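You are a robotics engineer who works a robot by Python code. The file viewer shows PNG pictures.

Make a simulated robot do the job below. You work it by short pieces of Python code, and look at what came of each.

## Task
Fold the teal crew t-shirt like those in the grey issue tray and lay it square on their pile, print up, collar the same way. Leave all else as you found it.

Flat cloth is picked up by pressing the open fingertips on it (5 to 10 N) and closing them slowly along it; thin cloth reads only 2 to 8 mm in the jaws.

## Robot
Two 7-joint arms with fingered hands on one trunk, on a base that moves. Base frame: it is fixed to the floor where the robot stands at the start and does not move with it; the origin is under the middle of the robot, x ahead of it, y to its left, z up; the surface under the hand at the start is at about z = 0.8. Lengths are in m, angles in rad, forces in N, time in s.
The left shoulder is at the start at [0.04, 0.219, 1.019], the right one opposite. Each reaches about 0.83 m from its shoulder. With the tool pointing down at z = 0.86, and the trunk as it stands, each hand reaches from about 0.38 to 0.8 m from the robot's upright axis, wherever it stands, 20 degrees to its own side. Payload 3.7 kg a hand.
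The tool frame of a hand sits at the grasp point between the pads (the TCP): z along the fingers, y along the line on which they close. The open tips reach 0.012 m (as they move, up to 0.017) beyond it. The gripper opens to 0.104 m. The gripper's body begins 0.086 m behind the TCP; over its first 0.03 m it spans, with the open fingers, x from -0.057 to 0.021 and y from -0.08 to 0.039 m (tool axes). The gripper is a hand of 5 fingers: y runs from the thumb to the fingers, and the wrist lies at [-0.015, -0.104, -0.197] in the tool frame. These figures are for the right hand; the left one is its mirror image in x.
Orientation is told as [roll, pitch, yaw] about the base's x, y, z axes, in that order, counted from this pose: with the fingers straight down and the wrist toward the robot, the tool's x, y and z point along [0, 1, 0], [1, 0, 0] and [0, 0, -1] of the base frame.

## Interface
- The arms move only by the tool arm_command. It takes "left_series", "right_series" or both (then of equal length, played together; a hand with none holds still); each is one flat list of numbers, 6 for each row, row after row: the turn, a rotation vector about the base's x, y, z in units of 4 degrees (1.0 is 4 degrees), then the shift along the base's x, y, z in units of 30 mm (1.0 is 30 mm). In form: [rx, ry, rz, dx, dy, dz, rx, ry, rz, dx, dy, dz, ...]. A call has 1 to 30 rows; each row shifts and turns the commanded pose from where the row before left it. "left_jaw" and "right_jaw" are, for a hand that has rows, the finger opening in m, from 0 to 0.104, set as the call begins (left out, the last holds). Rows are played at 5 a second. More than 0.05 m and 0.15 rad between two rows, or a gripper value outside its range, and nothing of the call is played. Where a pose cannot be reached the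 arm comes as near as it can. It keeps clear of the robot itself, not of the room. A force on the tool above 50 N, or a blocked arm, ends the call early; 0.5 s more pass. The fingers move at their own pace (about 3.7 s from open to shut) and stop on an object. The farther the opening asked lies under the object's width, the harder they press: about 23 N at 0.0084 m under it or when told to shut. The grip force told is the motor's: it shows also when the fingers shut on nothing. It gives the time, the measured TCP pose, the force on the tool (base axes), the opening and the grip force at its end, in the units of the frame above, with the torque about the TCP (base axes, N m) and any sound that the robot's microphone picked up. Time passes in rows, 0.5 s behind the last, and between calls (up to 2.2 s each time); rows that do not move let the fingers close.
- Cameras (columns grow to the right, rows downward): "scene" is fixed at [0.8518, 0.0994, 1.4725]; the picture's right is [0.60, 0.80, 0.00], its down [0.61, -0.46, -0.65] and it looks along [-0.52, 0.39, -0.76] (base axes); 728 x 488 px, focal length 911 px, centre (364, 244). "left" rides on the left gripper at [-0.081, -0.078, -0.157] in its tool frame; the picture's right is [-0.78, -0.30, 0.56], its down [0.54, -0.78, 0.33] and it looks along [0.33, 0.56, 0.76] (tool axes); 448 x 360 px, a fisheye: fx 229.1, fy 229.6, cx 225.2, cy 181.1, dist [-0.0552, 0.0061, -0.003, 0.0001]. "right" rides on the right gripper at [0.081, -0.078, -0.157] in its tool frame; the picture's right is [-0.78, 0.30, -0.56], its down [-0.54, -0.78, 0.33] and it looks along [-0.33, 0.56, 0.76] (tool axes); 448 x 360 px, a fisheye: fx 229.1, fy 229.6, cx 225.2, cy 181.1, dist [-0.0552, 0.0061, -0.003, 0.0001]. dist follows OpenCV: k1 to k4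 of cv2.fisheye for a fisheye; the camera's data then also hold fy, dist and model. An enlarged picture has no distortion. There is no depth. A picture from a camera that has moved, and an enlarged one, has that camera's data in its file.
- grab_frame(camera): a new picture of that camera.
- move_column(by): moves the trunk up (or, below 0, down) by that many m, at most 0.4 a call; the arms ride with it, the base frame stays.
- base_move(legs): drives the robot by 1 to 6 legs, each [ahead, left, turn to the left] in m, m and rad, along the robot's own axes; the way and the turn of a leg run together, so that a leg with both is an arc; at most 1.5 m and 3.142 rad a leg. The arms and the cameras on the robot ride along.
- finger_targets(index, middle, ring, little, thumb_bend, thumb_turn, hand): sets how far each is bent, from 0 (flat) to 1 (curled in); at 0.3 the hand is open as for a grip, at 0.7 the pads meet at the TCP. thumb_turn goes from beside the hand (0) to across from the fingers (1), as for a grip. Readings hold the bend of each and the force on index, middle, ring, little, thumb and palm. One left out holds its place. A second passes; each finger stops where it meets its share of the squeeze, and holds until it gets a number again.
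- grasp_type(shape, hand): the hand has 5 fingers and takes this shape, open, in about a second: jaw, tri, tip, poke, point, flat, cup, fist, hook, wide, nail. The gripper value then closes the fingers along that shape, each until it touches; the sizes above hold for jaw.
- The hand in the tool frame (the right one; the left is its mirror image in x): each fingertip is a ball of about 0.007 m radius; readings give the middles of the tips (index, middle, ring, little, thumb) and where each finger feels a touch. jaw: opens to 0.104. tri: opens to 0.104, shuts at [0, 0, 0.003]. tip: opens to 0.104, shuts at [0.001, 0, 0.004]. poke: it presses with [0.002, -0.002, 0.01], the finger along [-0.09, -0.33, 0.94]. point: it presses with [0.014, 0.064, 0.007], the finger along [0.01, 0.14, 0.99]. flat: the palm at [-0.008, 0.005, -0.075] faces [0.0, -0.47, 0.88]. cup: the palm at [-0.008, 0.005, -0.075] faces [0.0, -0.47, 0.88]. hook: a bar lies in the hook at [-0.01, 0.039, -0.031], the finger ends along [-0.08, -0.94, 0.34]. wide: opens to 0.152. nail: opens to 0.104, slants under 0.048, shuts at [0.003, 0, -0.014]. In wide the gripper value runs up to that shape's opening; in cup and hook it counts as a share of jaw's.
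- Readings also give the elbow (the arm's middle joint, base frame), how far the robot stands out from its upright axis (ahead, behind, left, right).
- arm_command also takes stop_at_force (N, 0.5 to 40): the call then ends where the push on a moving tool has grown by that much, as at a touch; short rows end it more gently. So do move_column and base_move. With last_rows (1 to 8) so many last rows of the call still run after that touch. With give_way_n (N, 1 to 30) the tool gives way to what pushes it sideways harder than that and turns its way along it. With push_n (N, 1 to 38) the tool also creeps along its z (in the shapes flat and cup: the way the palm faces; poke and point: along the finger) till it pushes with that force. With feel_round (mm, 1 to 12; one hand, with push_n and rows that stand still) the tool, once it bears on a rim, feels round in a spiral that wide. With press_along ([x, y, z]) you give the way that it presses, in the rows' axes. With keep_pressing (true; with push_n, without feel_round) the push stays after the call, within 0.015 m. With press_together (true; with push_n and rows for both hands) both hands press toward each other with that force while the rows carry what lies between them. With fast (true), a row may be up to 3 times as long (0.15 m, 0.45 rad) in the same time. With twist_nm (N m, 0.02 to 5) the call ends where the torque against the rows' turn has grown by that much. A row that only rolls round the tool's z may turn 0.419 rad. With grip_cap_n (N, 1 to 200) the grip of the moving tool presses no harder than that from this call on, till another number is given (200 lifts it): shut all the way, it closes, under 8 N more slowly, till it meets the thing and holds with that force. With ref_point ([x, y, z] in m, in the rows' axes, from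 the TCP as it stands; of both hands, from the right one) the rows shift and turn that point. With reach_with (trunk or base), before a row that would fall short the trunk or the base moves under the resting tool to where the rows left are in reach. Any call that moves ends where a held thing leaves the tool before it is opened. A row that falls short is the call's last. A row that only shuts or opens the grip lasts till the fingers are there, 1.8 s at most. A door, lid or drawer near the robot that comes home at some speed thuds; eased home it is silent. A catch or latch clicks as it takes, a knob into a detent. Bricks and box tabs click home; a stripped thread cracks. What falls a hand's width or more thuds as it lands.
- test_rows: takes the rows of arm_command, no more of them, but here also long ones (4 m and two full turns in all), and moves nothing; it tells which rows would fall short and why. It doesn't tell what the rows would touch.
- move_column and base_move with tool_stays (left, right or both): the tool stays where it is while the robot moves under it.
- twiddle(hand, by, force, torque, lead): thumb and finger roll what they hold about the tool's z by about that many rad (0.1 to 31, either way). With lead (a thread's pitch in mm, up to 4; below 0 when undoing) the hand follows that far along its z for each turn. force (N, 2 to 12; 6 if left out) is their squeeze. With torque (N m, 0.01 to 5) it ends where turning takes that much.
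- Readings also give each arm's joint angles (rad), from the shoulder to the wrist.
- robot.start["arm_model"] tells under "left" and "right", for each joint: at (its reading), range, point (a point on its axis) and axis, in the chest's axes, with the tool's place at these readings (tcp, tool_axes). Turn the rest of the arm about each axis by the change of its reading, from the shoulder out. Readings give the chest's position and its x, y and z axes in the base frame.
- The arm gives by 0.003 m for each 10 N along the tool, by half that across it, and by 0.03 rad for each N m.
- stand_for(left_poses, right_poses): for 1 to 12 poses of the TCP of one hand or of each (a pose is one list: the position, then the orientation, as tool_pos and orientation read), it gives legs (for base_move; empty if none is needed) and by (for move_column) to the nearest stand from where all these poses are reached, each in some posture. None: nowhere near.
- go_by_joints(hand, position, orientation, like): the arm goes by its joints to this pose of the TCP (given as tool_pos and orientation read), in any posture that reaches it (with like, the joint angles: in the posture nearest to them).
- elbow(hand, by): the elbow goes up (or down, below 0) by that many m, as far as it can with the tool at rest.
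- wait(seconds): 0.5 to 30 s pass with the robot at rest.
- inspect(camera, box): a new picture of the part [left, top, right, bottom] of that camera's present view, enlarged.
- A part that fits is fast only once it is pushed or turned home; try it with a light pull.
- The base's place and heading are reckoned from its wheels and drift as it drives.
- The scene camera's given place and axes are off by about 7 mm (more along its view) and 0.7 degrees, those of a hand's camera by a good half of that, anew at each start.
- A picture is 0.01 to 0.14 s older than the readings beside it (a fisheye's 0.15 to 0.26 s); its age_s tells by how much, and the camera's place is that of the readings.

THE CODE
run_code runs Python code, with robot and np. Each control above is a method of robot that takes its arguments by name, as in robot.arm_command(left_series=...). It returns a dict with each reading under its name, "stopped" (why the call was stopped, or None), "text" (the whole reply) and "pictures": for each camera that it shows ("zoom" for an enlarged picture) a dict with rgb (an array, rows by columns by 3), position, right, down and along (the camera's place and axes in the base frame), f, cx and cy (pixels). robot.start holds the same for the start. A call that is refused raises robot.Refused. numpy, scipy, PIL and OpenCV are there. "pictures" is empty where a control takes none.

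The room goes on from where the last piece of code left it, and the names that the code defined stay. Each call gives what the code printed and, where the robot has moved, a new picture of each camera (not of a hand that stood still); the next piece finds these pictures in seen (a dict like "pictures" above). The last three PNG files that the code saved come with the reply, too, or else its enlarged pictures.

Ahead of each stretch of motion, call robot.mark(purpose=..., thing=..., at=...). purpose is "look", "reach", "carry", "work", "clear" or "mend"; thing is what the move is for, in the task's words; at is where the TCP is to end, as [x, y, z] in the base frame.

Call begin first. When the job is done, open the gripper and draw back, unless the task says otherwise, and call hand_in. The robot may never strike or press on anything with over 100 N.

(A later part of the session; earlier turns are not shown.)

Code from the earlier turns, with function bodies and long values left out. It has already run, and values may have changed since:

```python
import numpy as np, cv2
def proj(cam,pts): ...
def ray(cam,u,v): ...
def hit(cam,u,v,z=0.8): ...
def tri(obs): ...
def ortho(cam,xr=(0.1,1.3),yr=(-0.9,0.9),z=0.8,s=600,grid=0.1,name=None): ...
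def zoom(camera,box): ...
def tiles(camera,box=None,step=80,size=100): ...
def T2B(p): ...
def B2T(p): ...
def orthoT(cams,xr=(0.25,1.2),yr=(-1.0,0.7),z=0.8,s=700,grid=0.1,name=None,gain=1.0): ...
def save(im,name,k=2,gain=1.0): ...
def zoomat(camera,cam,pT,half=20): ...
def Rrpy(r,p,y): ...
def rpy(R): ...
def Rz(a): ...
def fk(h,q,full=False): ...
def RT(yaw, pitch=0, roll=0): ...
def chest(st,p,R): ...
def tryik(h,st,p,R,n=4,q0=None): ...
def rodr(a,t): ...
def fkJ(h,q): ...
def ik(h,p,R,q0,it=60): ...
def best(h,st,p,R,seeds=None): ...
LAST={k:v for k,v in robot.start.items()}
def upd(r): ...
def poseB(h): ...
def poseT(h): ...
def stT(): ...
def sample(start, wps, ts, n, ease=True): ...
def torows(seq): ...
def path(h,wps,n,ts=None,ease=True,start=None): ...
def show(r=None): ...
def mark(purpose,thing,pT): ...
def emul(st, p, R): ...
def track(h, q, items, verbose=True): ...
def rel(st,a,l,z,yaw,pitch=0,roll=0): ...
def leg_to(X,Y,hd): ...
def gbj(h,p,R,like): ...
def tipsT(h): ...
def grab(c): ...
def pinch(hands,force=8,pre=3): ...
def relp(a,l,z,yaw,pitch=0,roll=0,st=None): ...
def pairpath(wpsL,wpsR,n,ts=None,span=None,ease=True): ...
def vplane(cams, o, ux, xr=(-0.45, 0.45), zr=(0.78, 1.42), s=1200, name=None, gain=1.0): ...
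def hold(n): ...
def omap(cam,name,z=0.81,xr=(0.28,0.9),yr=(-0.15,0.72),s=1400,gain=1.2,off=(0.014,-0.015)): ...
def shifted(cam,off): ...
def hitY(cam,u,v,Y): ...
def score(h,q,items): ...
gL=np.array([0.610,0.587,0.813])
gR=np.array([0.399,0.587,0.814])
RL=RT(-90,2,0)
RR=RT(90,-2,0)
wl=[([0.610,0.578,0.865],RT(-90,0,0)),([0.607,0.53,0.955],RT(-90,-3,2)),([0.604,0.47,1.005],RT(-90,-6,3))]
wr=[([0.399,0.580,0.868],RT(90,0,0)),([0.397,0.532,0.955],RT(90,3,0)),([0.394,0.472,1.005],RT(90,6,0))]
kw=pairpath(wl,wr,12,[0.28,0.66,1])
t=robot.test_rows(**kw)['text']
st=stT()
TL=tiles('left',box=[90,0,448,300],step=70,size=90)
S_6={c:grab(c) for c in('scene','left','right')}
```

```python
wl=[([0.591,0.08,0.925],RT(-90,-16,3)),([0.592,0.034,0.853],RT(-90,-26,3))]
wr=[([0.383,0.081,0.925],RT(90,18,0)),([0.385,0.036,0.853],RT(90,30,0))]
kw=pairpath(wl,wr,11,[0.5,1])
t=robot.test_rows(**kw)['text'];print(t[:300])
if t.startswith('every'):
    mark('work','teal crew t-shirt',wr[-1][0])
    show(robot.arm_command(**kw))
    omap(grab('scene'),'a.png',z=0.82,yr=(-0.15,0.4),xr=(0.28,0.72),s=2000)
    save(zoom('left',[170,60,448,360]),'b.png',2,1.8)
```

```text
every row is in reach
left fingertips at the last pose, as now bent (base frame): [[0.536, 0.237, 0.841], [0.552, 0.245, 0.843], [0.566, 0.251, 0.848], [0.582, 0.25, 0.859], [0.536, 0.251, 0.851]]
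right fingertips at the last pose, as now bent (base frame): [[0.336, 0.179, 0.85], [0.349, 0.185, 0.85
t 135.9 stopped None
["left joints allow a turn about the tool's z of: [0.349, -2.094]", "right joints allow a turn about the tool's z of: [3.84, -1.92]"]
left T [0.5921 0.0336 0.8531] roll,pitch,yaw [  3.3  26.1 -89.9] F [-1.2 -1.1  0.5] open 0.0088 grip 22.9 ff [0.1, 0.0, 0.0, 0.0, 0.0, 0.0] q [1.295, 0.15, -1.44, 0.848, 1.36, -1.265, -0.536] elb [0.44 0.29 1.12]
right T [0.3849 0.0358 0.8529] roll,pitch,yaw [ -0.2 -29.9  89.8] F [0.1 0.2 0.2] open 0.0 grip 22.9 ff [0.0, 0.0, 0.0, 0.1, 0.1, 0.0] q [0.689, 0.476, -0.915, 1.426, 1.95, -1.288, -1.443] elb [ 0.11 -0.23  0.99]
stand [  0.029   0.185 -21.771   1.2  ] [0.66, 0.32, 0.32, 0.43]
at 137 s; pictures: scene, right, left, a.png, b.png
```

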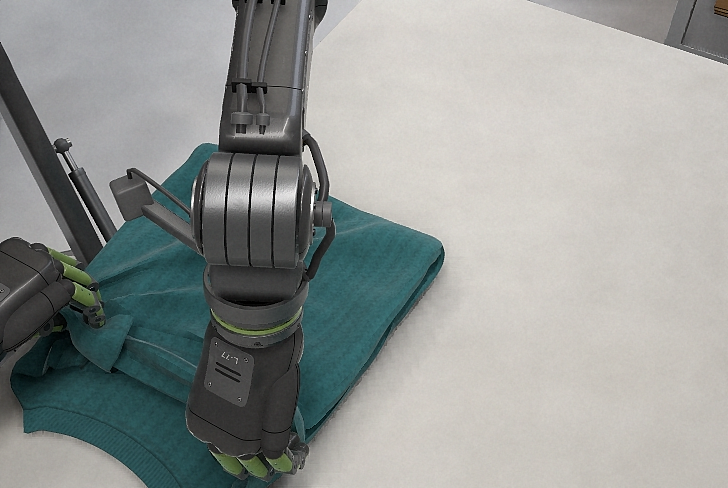

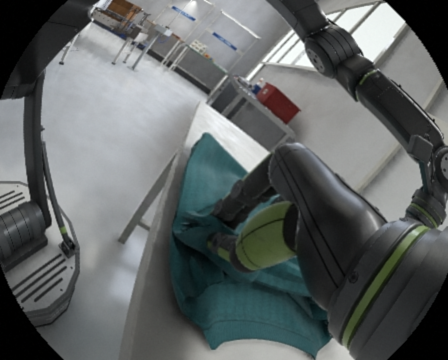

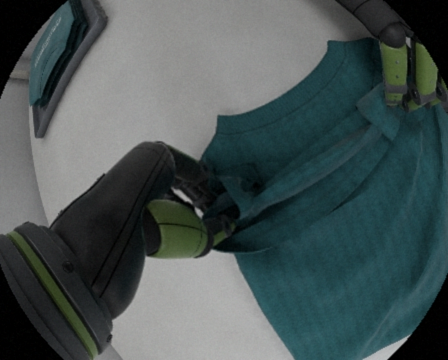

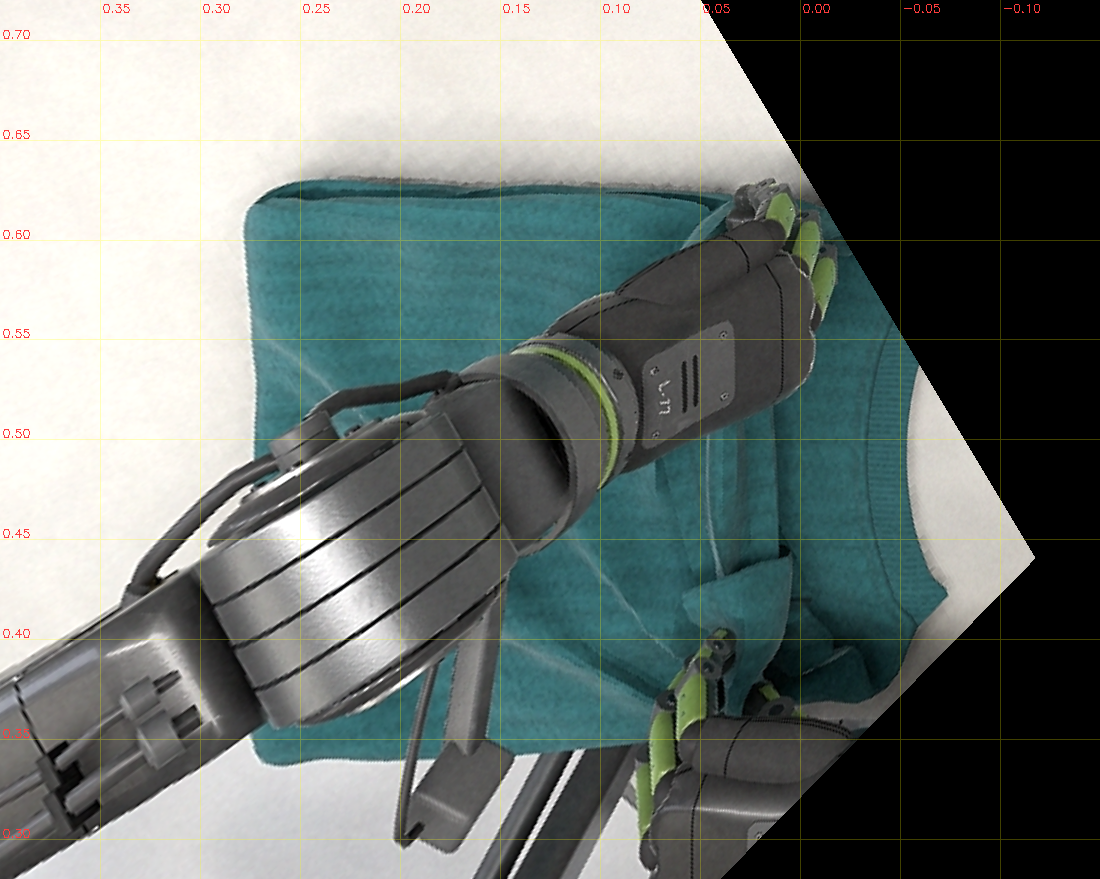

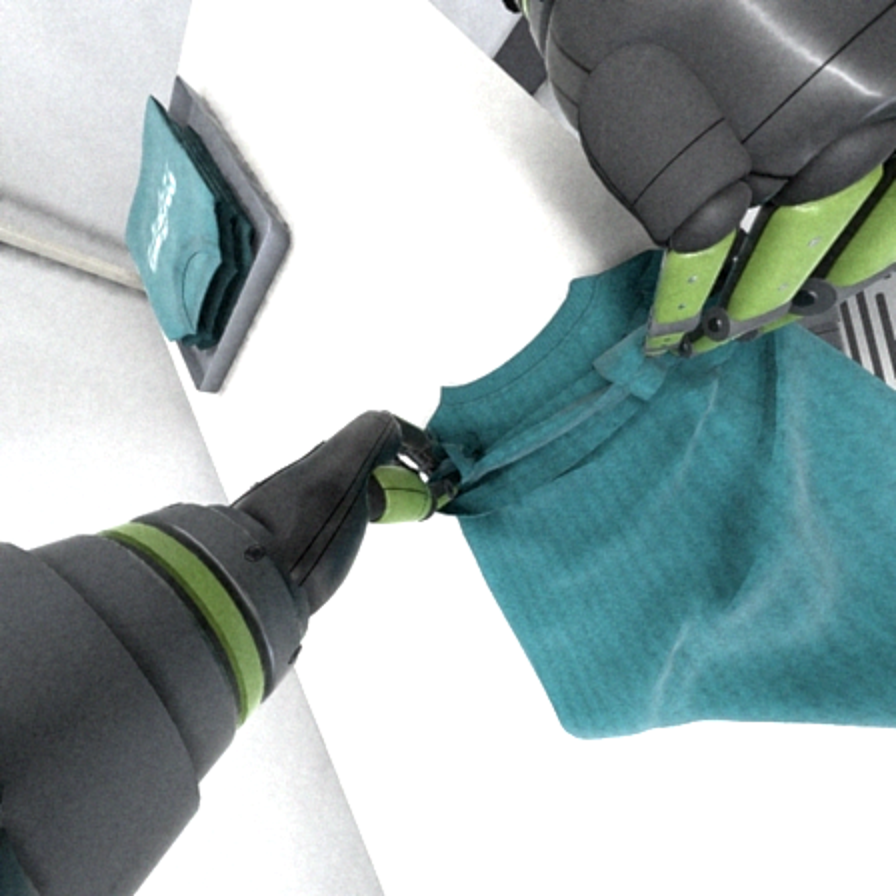

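```python
pl,Rl=poseT('left');pr,Rr=poseT('right')
wl=[(pl+[0,0,0.001],Rl),(pl+[0,-0.012,0.007],Rl),(pl+[0,-0.035,0.018],RT(-90,-22,3)),(pl+[0,-0.02,0.07],RT(-90,-12,3)),([0.595,0.14,0.935],RT(-90,-3,2)),([0.597,0.25,0.905],RT(-90,0,0))]
wr=[(pr+[0,0,0.001],Rr),(pr+[0,-0.014,0.005],Rr),(pr+[0,-0.04,0.014],RT(90,24,0)),(pr+[0,-0.025,0.07],RT(90,12,0)),([0.387,0.14,0.935],RT(90,3,0)),([0.388,0.25,0.905],RT(90,0,0))]
kw=pairpath(wl,wr,24,[0.1,0.24,0.4,0.56,0.78,1],ease=False)
t=robot.test_rows(**kw)['text'];print(t[:300])
if t.startswith('every'):
    mark('clear','teal crew t-shirt',wr[-1][0])
    show(robot.arm_command(left_jaw=0.075,right_jaw=0.075,**kw))
    S_7={c:grab(c) for c in('scene','left','right')}
    omap(S_7['scene'],'a.png',z=0.82,yr=(-0.15,0.4),xr=(0.28,0.72),s=2000)
    TL=tiles('left',box=[160,0,448,360],step=70,size=90);TR=tiles('right',box=[80,100,340,360],step=70,size=90)
    orthoT(TL+[S_7['left']],xr=(0.28,0.72),yr=(-0.15,0.4),z=0.82,s=2000,grid=0.05,name='b.png',gain=1.5)
    orthoT(TR+[S_7['right']],xr=(0.28,0.72),yr=(-0.15,0.4),z=0.82,s=2000,grid=0.05,name='c.png',gain=1.4)
```

```text
every row is in reach
left fingertips at the last pose, as now bent (base frame): [[0.461, 0.436, 0.901], [0.476, 0.444, 0.901], [0.49, 0.453, 0.904], [0.505, 0.457, 0.916], [0.46, 0.453, 0.904]]
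right fingertips at the last pose, as now bent (base frame): [[0.258, 0.377, 0.901], [0.273, 0.383, 0.89
t 143.9 stopped None
["left joints allow a turn about the tool's z of: [2.269, -3.491]", "right joints allow a turn about the tool's z of: [1.745, -1.047]"]
left T [0.5976 0.2516 0.9042] roll,pitch,yaw [ -0.2   0.3 -90.3] F [ 0.1  0.1 -0.5] open 0.0745 grip 0.1 ff [0.0, 0.0, 0.0, 0.0, 0.1, 0.0] q [1.063, 0.997, -1.136, 1.48, 1.789, -1.105, -0.892] elb [0.39 0.55 1.12]
right T [0.3883 0.251  0.9051] roll,pitch,yaw [ 0.3 -0.1 90. ] F [-0.2 -0.  -0.1] open 0.0731 grip 0.1 ff [0.0, 0.1, 0.0, 0.0, 0.0, 0.0] q [1.082, -0.042, -1.356, 1.543, 1.367, -1.187, -0.496] elb [ 0.26 -0.11  1.06]
stand [  0.029   0.185 -21.771   1.201] [0.57, 0.32, 0.55, 0.27]
at 144 s; pictures: scene, right, left, a.png, b.png, c.png
```

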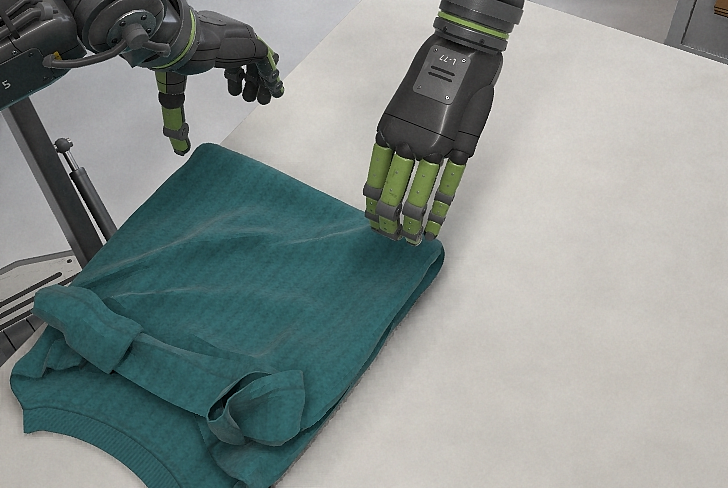

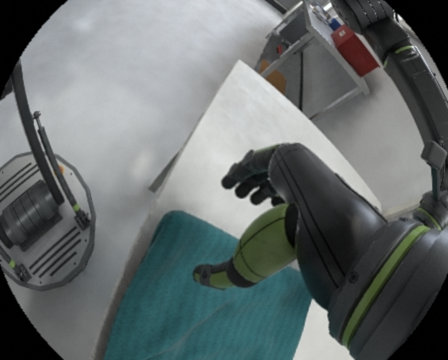

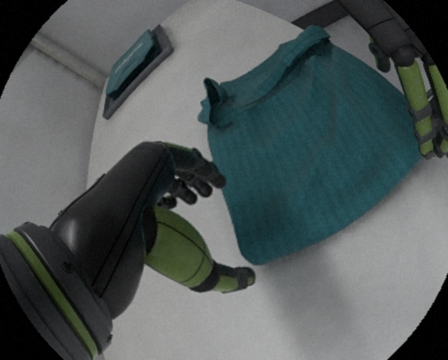

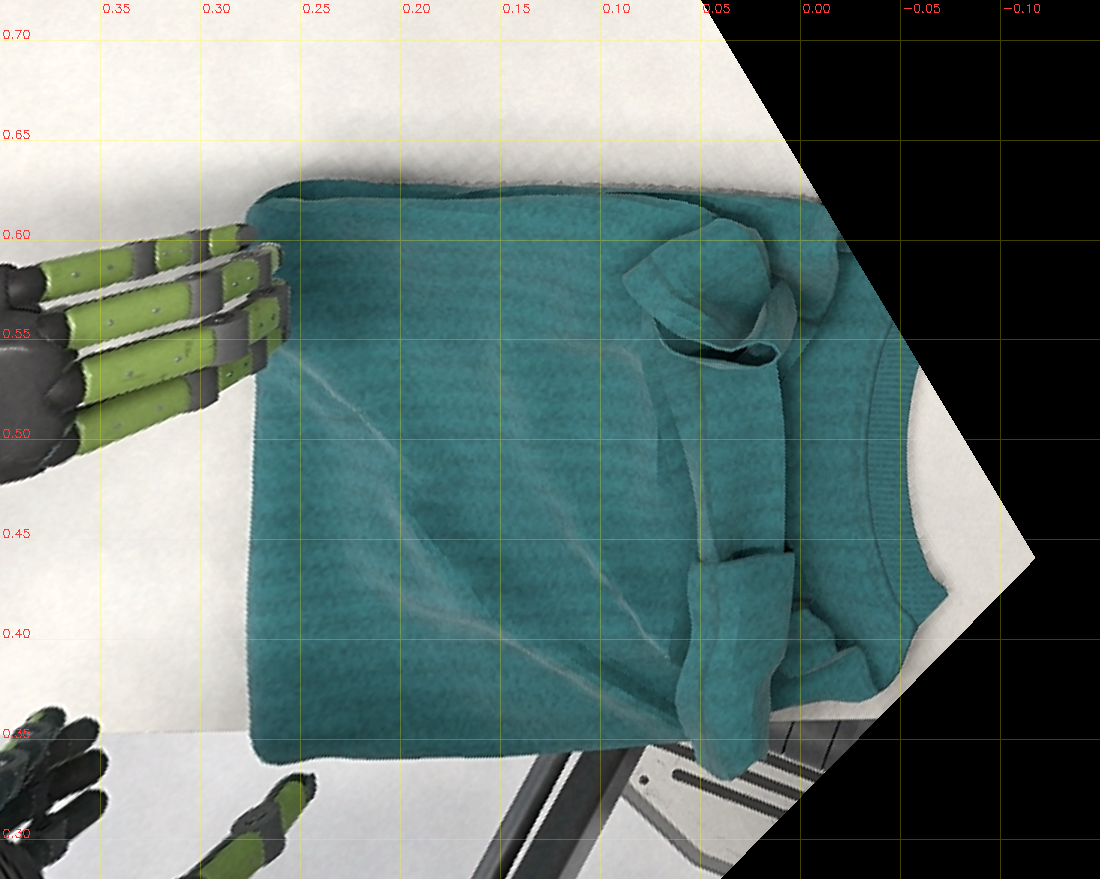

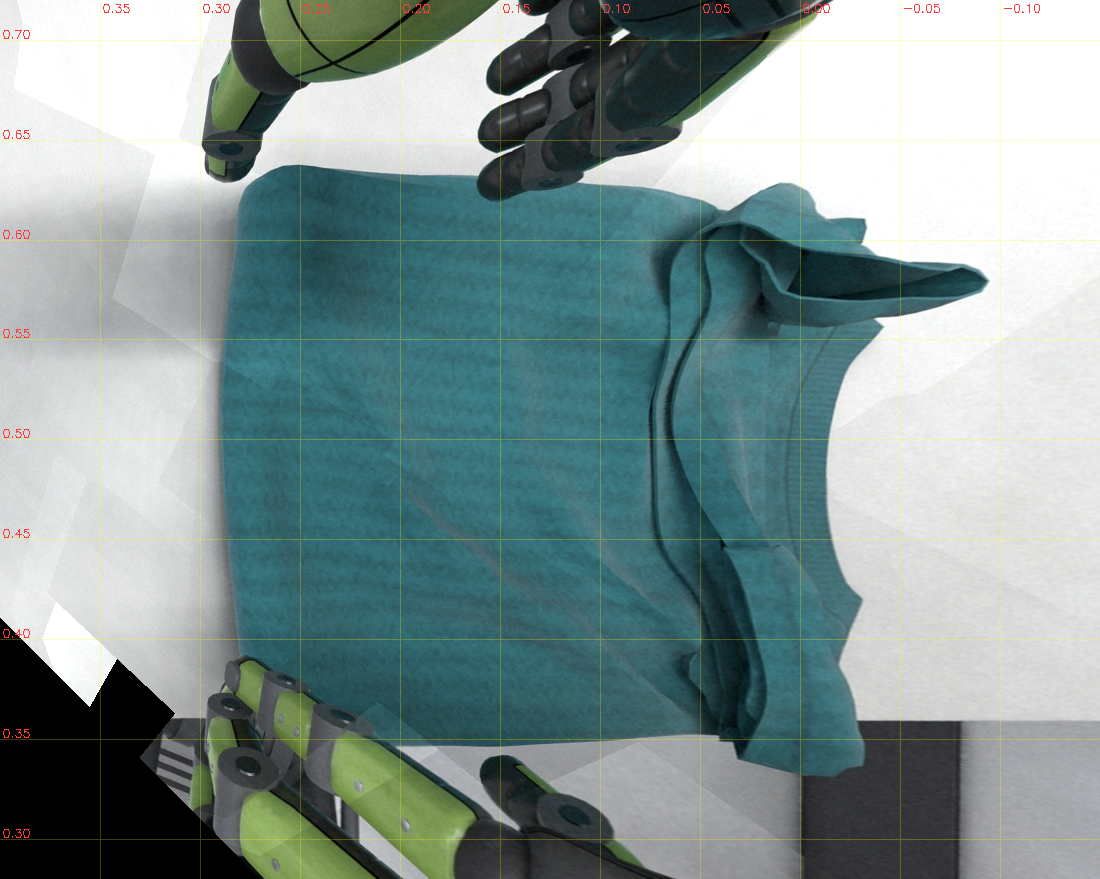

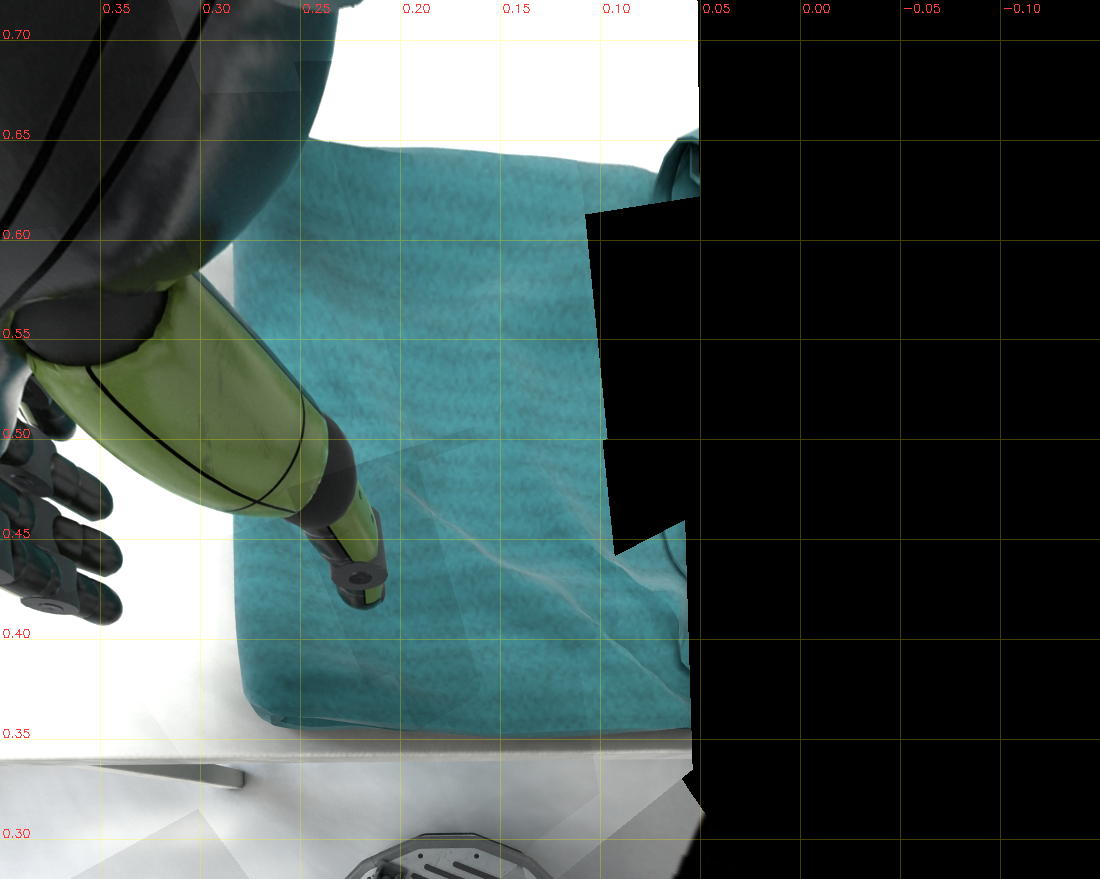

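```python
Za=zoom('left',[190,15,345,140]);Zb=zoom('scene',[10,260,330,488])
save(Za,'a.png',2.4,1.9);save(Zb,'b.png',1.6,1.4);print(Za['rgb'].shape,Zb['rgb'].shape)
im=S_7['scene']['rgb'].copy();sc=shifted(S_7['scene'],[0.014,-0.008,0])
for h in('left','right'):
    for u,v in proj(sc,T2B(tipsT(h))): cv2.circle(im,(int(round(u)),int(round(v))),2,(255,0,0),1)
save(im[40:280,130:480],'c.png',3)
```

```text
(448, 448, 3) (488, 728, 3)
at 144 s; pictures: a.png, b.png, c.png
```

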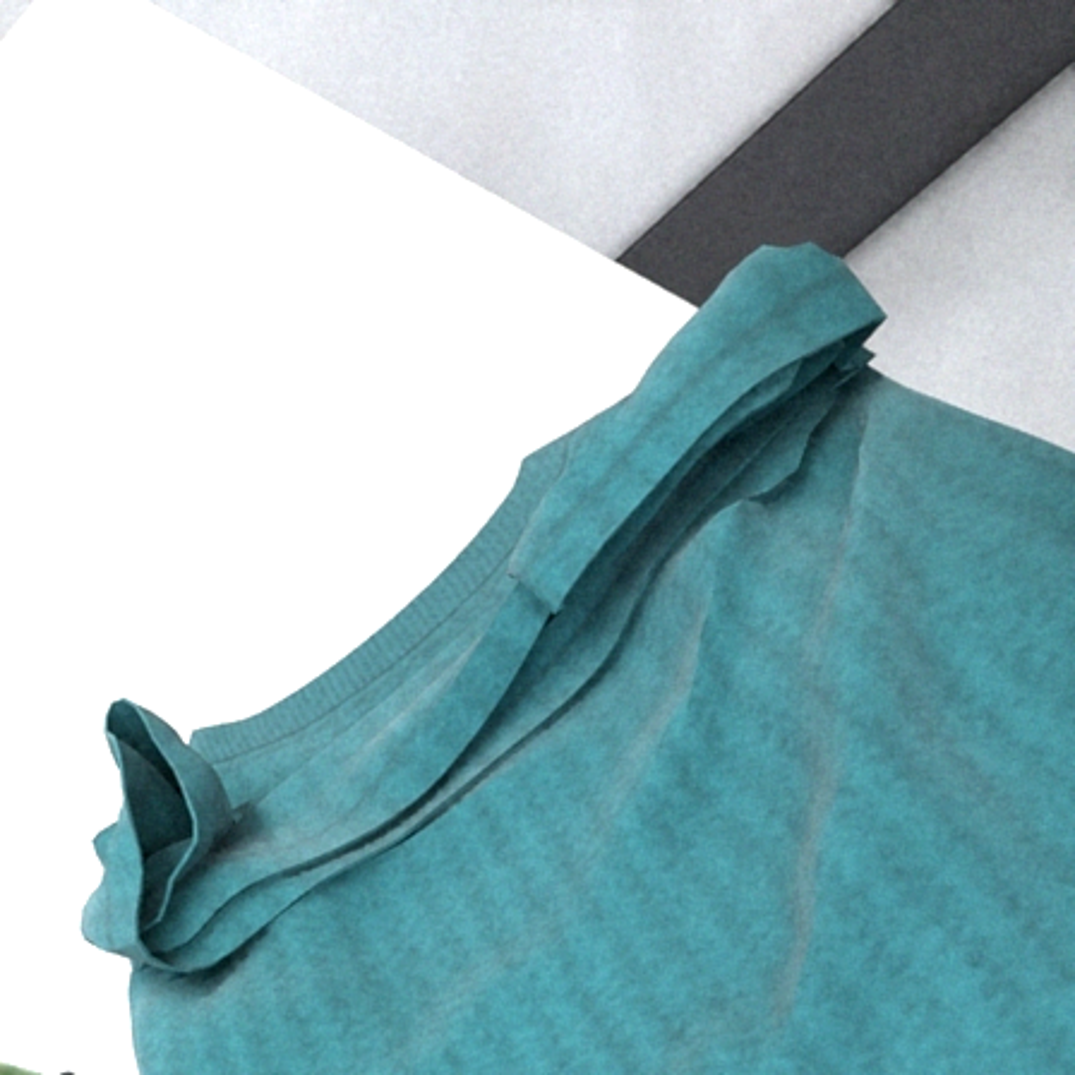

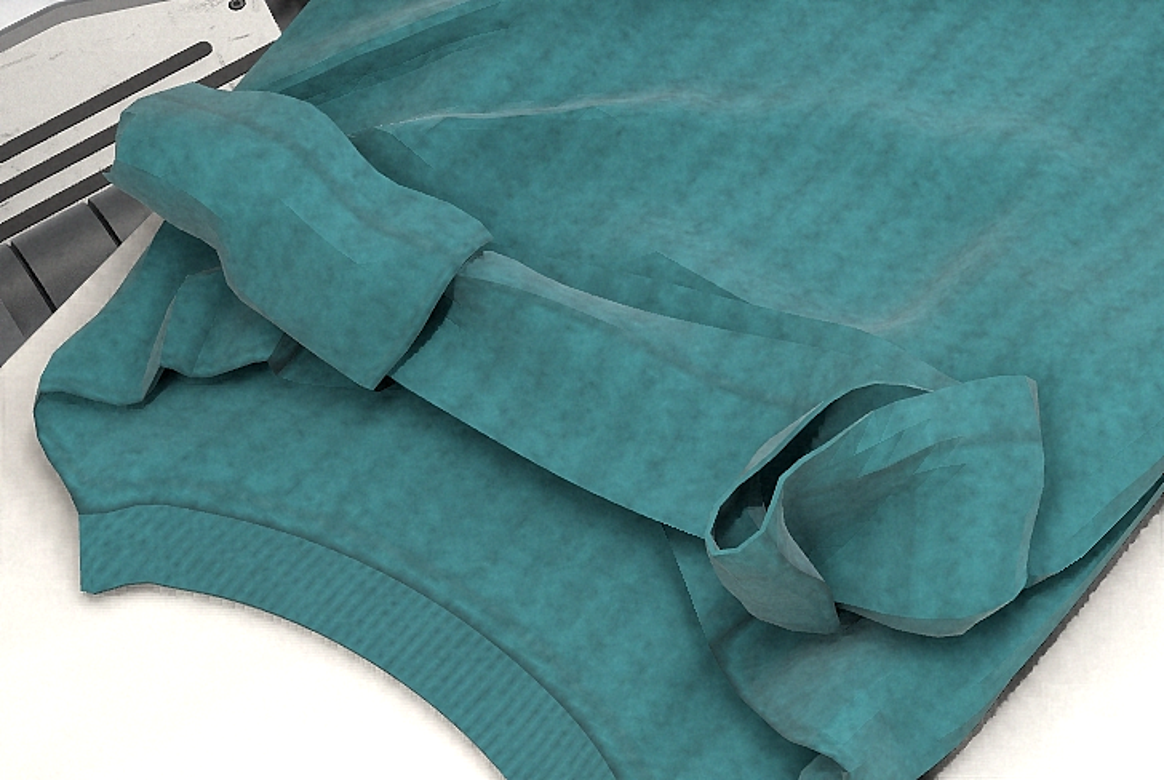

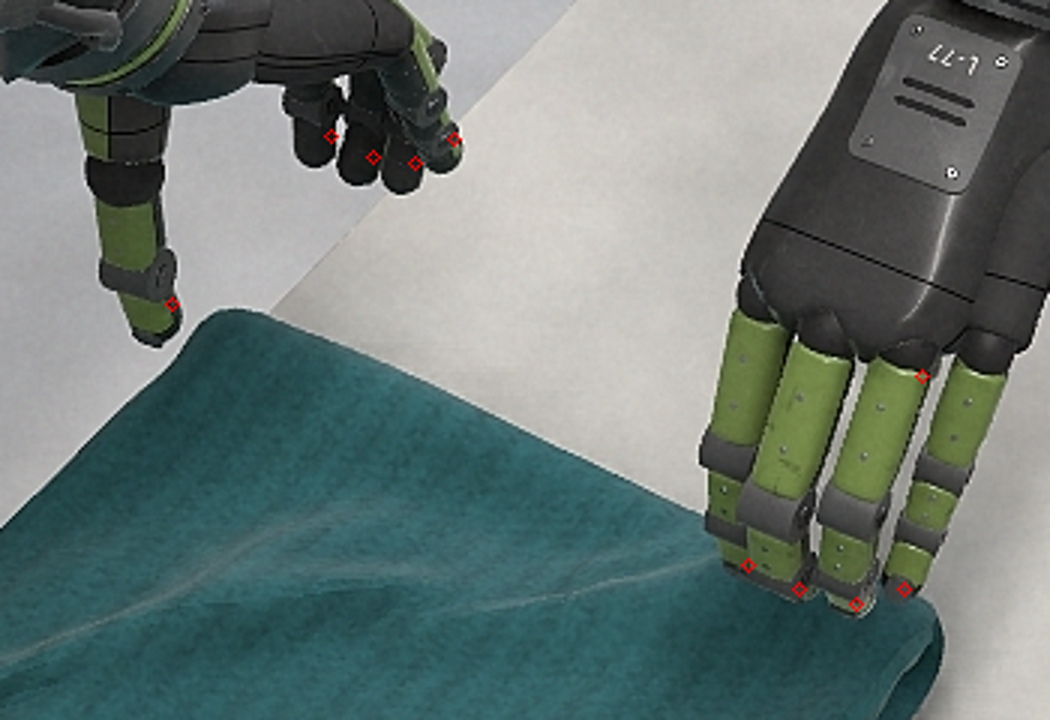

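```python
pa=B2T(hit(Za,522/2.4,457/2.4,0.804));pb=B2T(hit(Zb,88/1.6,594/1.6,0.804));print(pa,pb)
Zs=shifted(Zb,pa-pb)
for n,a,b in [('panel corner',(556,613),(492,240)),('far loop top',(121,701),(725,555)),('near top',(886,318),(200,83)),('far edge',(140,940),(1035,380)),('mid edge',(400,812),(860,335))]:
    p,e=tri([(Za,a[0]/2.4,a[1]/2.4),(Zs,b[0]/1.6,b[1]/1.6)]);print(n,B2T(p).round(4),np.round(e,4))
# surface height of the packet from texture matching between the left and the scene camera
TS=[shifted(zoom('scene',[x,y,x+170,y+120]),pa-pb) for x in (60,200,300) for y in (140,230,320)]
def patch(cams,x,y,z,r=0.02,s=1500): return orthoT(cams,xr=(x-r,x+r),yr=(y-r,y+r),z=z,s=s,grid=0).astype(np.float32).mean(2)
def hp(a): return cv2.GaussianBlur(a,(0,0),1.5)-cv2.GaussianBlur(a,(0,0),6)
TLz=[zoomat('left',S_7['left'],[x,y,0.825],25) for x in (0.4,0.5,0.59) for y in (0.1,0.2)]
for x,y in [(0.40,0.10),(0.45,0.10),(0.5,0.10),(0.58,0.10),(0.4,0.2),(0.5,0.2),(0.58,0.2)]:
    o=[]
    for z in np.arange(0.805,0.85,0.002):
        A=hp(patch(TLz,x,y,z,0.025));B=hp(patch(TS,x,y,z,0.018))
        o.append((cv2.matchTemplate(A,B,cv2.TM_CCOEFF_NORMED)[6:-6,6:-6].max(),z))
    o.sort(reverse=True);print(x,y,[(round(float(a),2),round(b,3)) for a,b in o[:4]])
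```

```text
[ 0.41373508 -0.05554483  0.804     ] [ 0.4004906  -0.05482335  0.804     ]
panel corner [0.4506 0.0592 0.8373] [0.0003 0.0003]
far loop top [0.5657 0.0042 0.8725] [0.0033 0.0033]
near top [0.3561 0.0572 0.8409] [0.0001 0.0001]
far edge [0.595  0.0823 0.8598] [0.0022 0.0022]
mid edge [0.527  0.0846 0.8314] [0.0142 0.0142]
0.4 0.1 [(0.31, np.float64(0.825)), (0.31, np.float64(0.811)), (0.31, np.float64(0.827)), (0.3, np.float64(0.847))]
0.45 0.1 [(0.3, np.float64(0.847)), (0.3, np.float64(0.845)), (0.27, np.float64(0.849)), (0.26, np.float64(0.843))]
0.5 0.1 [(0.51, np.float64(0.819)), (0.48, np.float64(0.821)), (0.48, np.float64(0.817)), (0.47, np.float64(0.825))]
0.58 0.1 [(0.28, np.float64(0.821)), (0.27, np.float64(0.831)), (0.26, np.float64(0.819)), (0.25, np.float64(0.823))]
0.4 0.2 [(0.41, np.float64(0.845)), (0.39, np.float64(0.833)), (0.39, np.float64(0.839)), (0.38, np.float64(0.835))]
0.5 0.2 [(0.29, np.float64(0.833)), (0.29, np.float64(0.809)), (0.29, np.float64(0.821)), (0.28, np.float64(0.837))]
0.58 0.2 [(0.45, np.float64(0.833)), (0.44, np.float64(0.837)), (0.42, np.float64(0.831)), (0.41, np.float64(0.835))]
at 144 s; pictures: 537_zoom.png, 538_zoom.png, 539_zoom.png
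```

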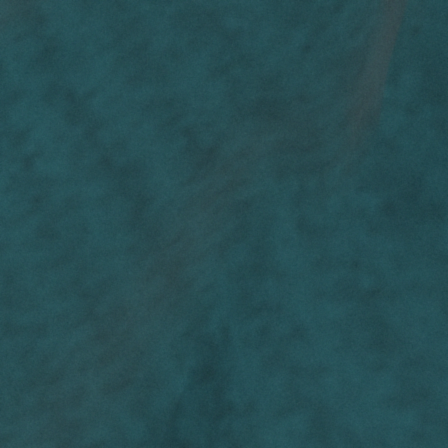

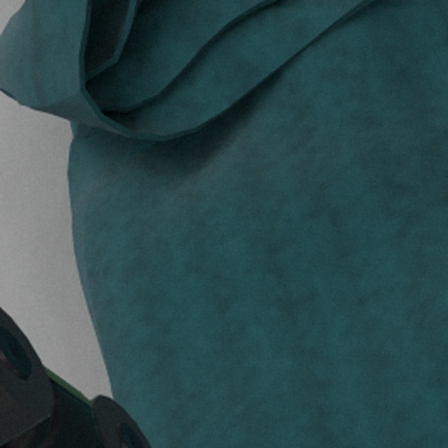

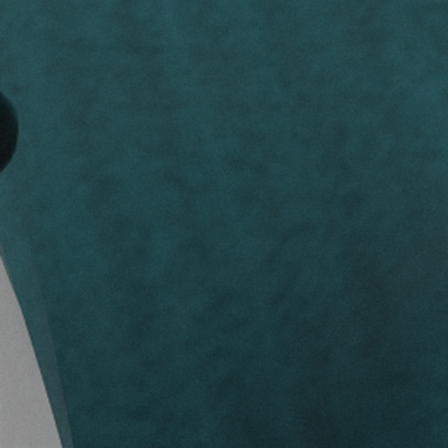

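```python
RbL=RT(-90,25,0);RbR=RT(90,-25,0)
oL=(np.array(LAST['left_fingertips'])@RbL.T)[4];oR=(np.array(LAST['right_fingertips'])@RbR.T)[1];print(oL,oR)
st_=[(0.145,0.852),(0.108,0.831),(0.062,0.829),(0.02,0.836),(-0.02,0.845),(-0.048,0.853),(-0.045,0.90)]
wl=[(np.array([0.578,y+0.01,z+0.007])-oL,RbL) for y,z in st_];wr=[(np.array([0.405,y,z+0.006])-oR,RbR) for y,z in st_]
kw=pairpath(wl,wr,28,[0.27,0.39,0.52,0.64,0.76,0.86,1],ease=False)
t=robot.test_rows(**kw)['text'];print(t[:400])
if t.startswith('every'):
    mark('mend','teal crew t-shirt',wr[-1][0])
    show(robot.arm_command(**kw))
    omap(grab('scene'),'a.png',z=0.82,yr=(-0.15,0.4),xr=(0.28,0.72),s=2000)
```

```text
[ 0.0005      0.03963105 -0.0226731 ] [ 0.0109      0.03820539 -0.022891  ]
every row is in reach
left fingertips at the last pose, as now bent (base frame): [[0.574, 0.105, 0.946], [0.589, 0.111, 0.945], [0.605, 0.119, 0.948], [0.615, 0.13, 0.96], [0.548, 0.183, 0.908]]
right fingertips at the last pose, as now bent (base frame): [[0.376, 0.103, 0.906], [0.392, 0.109, 0.906], [0.407, 0.118, 0.91], [0.418, 0.13, 0.922], [0.412, 0.031, 0.945]]
t 150.0 stopped None
["left joints allow a turn about the tool's z of: [0.698, -0.175]", "right joints allow a turn about the tool's z of: [3.316, -2.443]"]
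left T [ 0.5764 -0.0756  0.9297] roll,pitch,yaw [ -0.1 -25.3 -89.8] F [ 0.4  1.  -0.6] open 0.0745 grip 0.0 ff [0.0, 0.1, 0.0, 0.1, 0.0, 0.0] q [1.11, 0.333, -1.171, 1.119, 1.808, -0.684, -0.852] elb [0.43 0.35 1.07]
right T [ 0.3937 -0.085   0.9285] roll,pitch,yaw [ 0.  25.2 90.1] F [-0.3  0.   0. ] open 0.0734 grip 0.0 ff [0.0, 0.0, 0.0, 0.0, 0.0, 0.0] q [1.302, 0.565, -1.363, 1.709, 1.504, -1.522, -0.84] elb [ 0.17 -0.27  1.13]
stand [  0.029   0.185 -21.771   1.2  ] [0.67, 0.32, 0.39, 0.44]
at 150 s; pictures: scene, right, left, a.png
```

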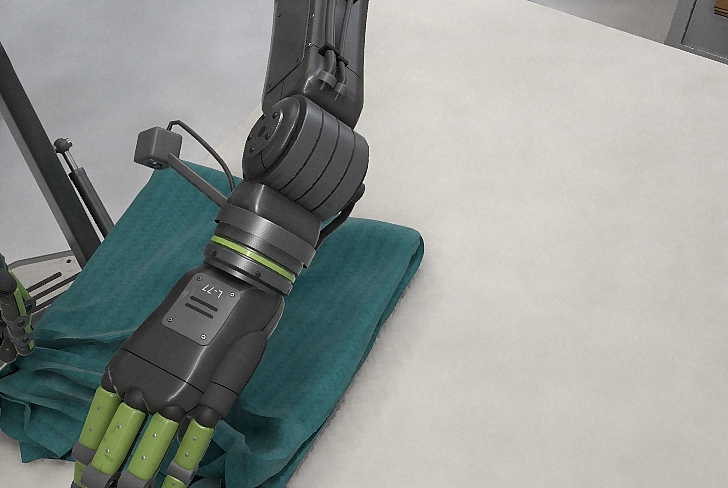

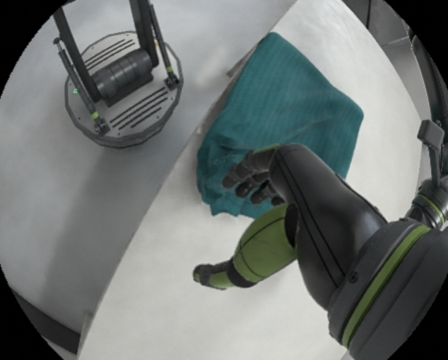

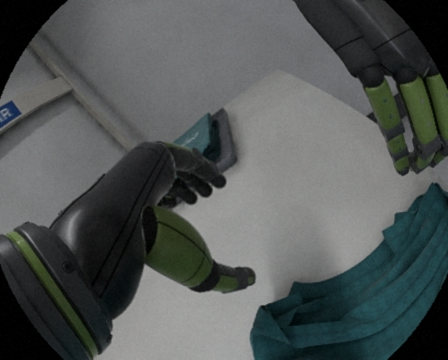

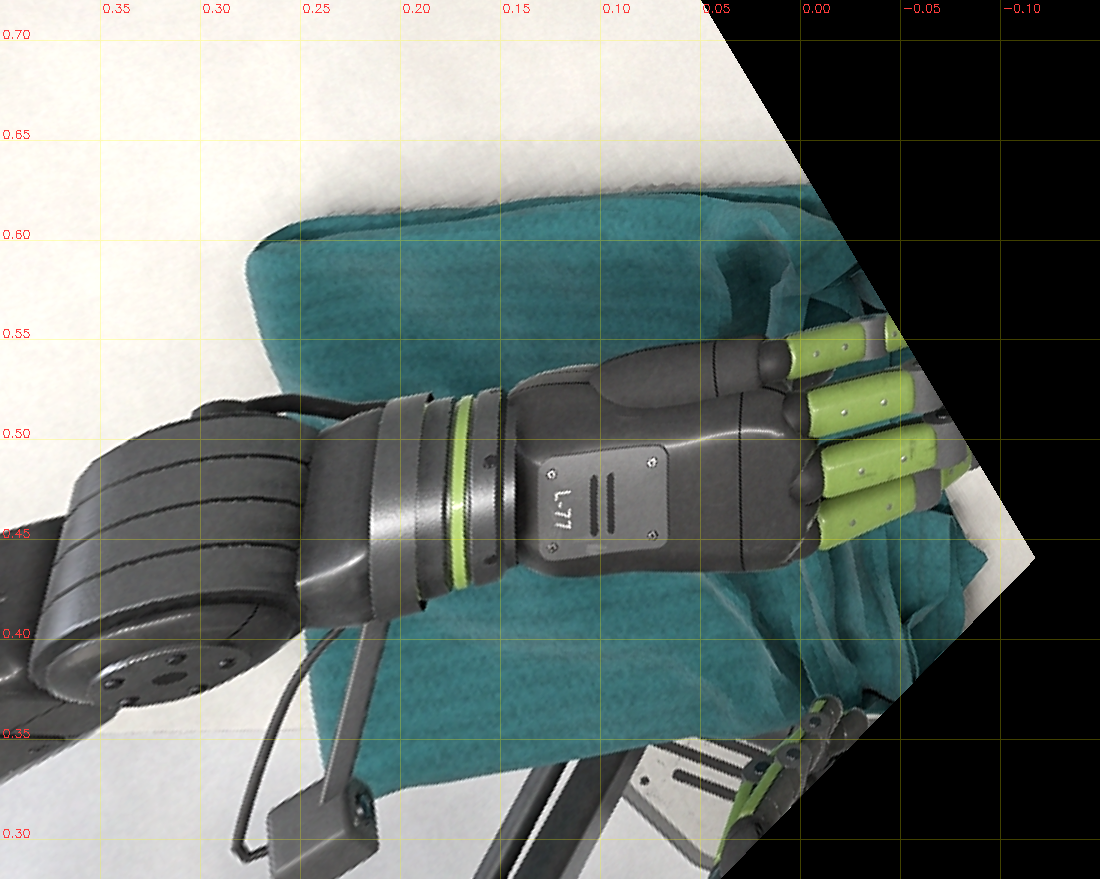

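```python
wl=[([0.58,0.09,0.94],RT(-86,10,0)),([0.575,0.25,0.905],RT(-82,0,0))]
wr=[([0.385,0.07,0.94],RT(94,-10,0)),([0.37,0.215,0.905],RT(96,0,0))]
kw=pairpath(wl,wr,11,[0.5,1])
t=robot.test_rows(**kw)['text'];print(t[:300])
if t.startswith('every'):
    mark('reach','teal crew t-shirt',wr[-1][0])
    show(robot.arm_command(**kw))
    S_8={c:grab(c) for c in('scene','left','right')}
    omap(S_8['scene'],'a.png',z=0.82,yr=(-0.15,0.4),xr=(0.28,0.72),s=2000,off=(0.013,-0.001))
    TL=tiles('left',box=[160,0,448,360],step=70,size=90);TR=tiles('right',box=[80,100,340,360],step=70,size=90)
    orthoT(TL+[S_8['left']],xr=(0.28,0.72),yr=(-0.15,0.4),z=0.82,s=2000,grid=0.05,name='b.png',gain=1.5)
    orthoT(TR+[S_8['right']],xr=(0.28,0.72),yr=(-0.15,0.4),z=0.82,s=2000,grid=0.05,name='c.png',gain=1.4)
```

```text
every row is in reach
left fingertips at the last pose, as now bent (base frame): [[0.457, 0.406, 0.901], [0.472, 0.414, 0.901], [0.487, 0.423, 0.904], [0.498, 0.431, 0.918], [0.417, 0.487, 0.902]]
right fingertips at the last pose, as now bent (base frame): [[0.236, 0.376, 0.901], [0.251, 0.384, 0.
t 152.8 stopped None
["left joints allow a turn about the tool's z of: [2.443, -3.142]", "right joints allow a turn about the tool's z of: [1.92, -1.396]"]
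left T [0.5752 0.2499 0.9058] roll,pitch,yaw [ -0.1  -0.2 -82.1] F [-0.1  0.  -0.2] open 0.0745 grip 0.1 ff [0.0, 0.1, 0.1, 0.1, 0.0, 0.1] q [1.138, 1.103, -1.3, 1.665, 1.747, -0.92, -0.654] elb [0.38 0.58 1.14]
right T [0.3702 0.2161 0.9055] roll,pitch,yaw [ 0.1 -0.2 96.1] F [ 0.   0.  -0.1] open 0.0734 grip 0.0 ff [0.0, 0.0, 0.0, 0.1, 0.0, 0.1] q [1.117, 0.066, -1.386, 1.634, 1.48, -1.189, -0.609] elb [ 0.25 -0.14  1.06]
stand [  0.029   0.185 -21.771   1.2  ] [0.55, 0.32, 0.57, 0.28]
at 153 s; pictures: scene, right, left, a.png, b.png, c.png
```

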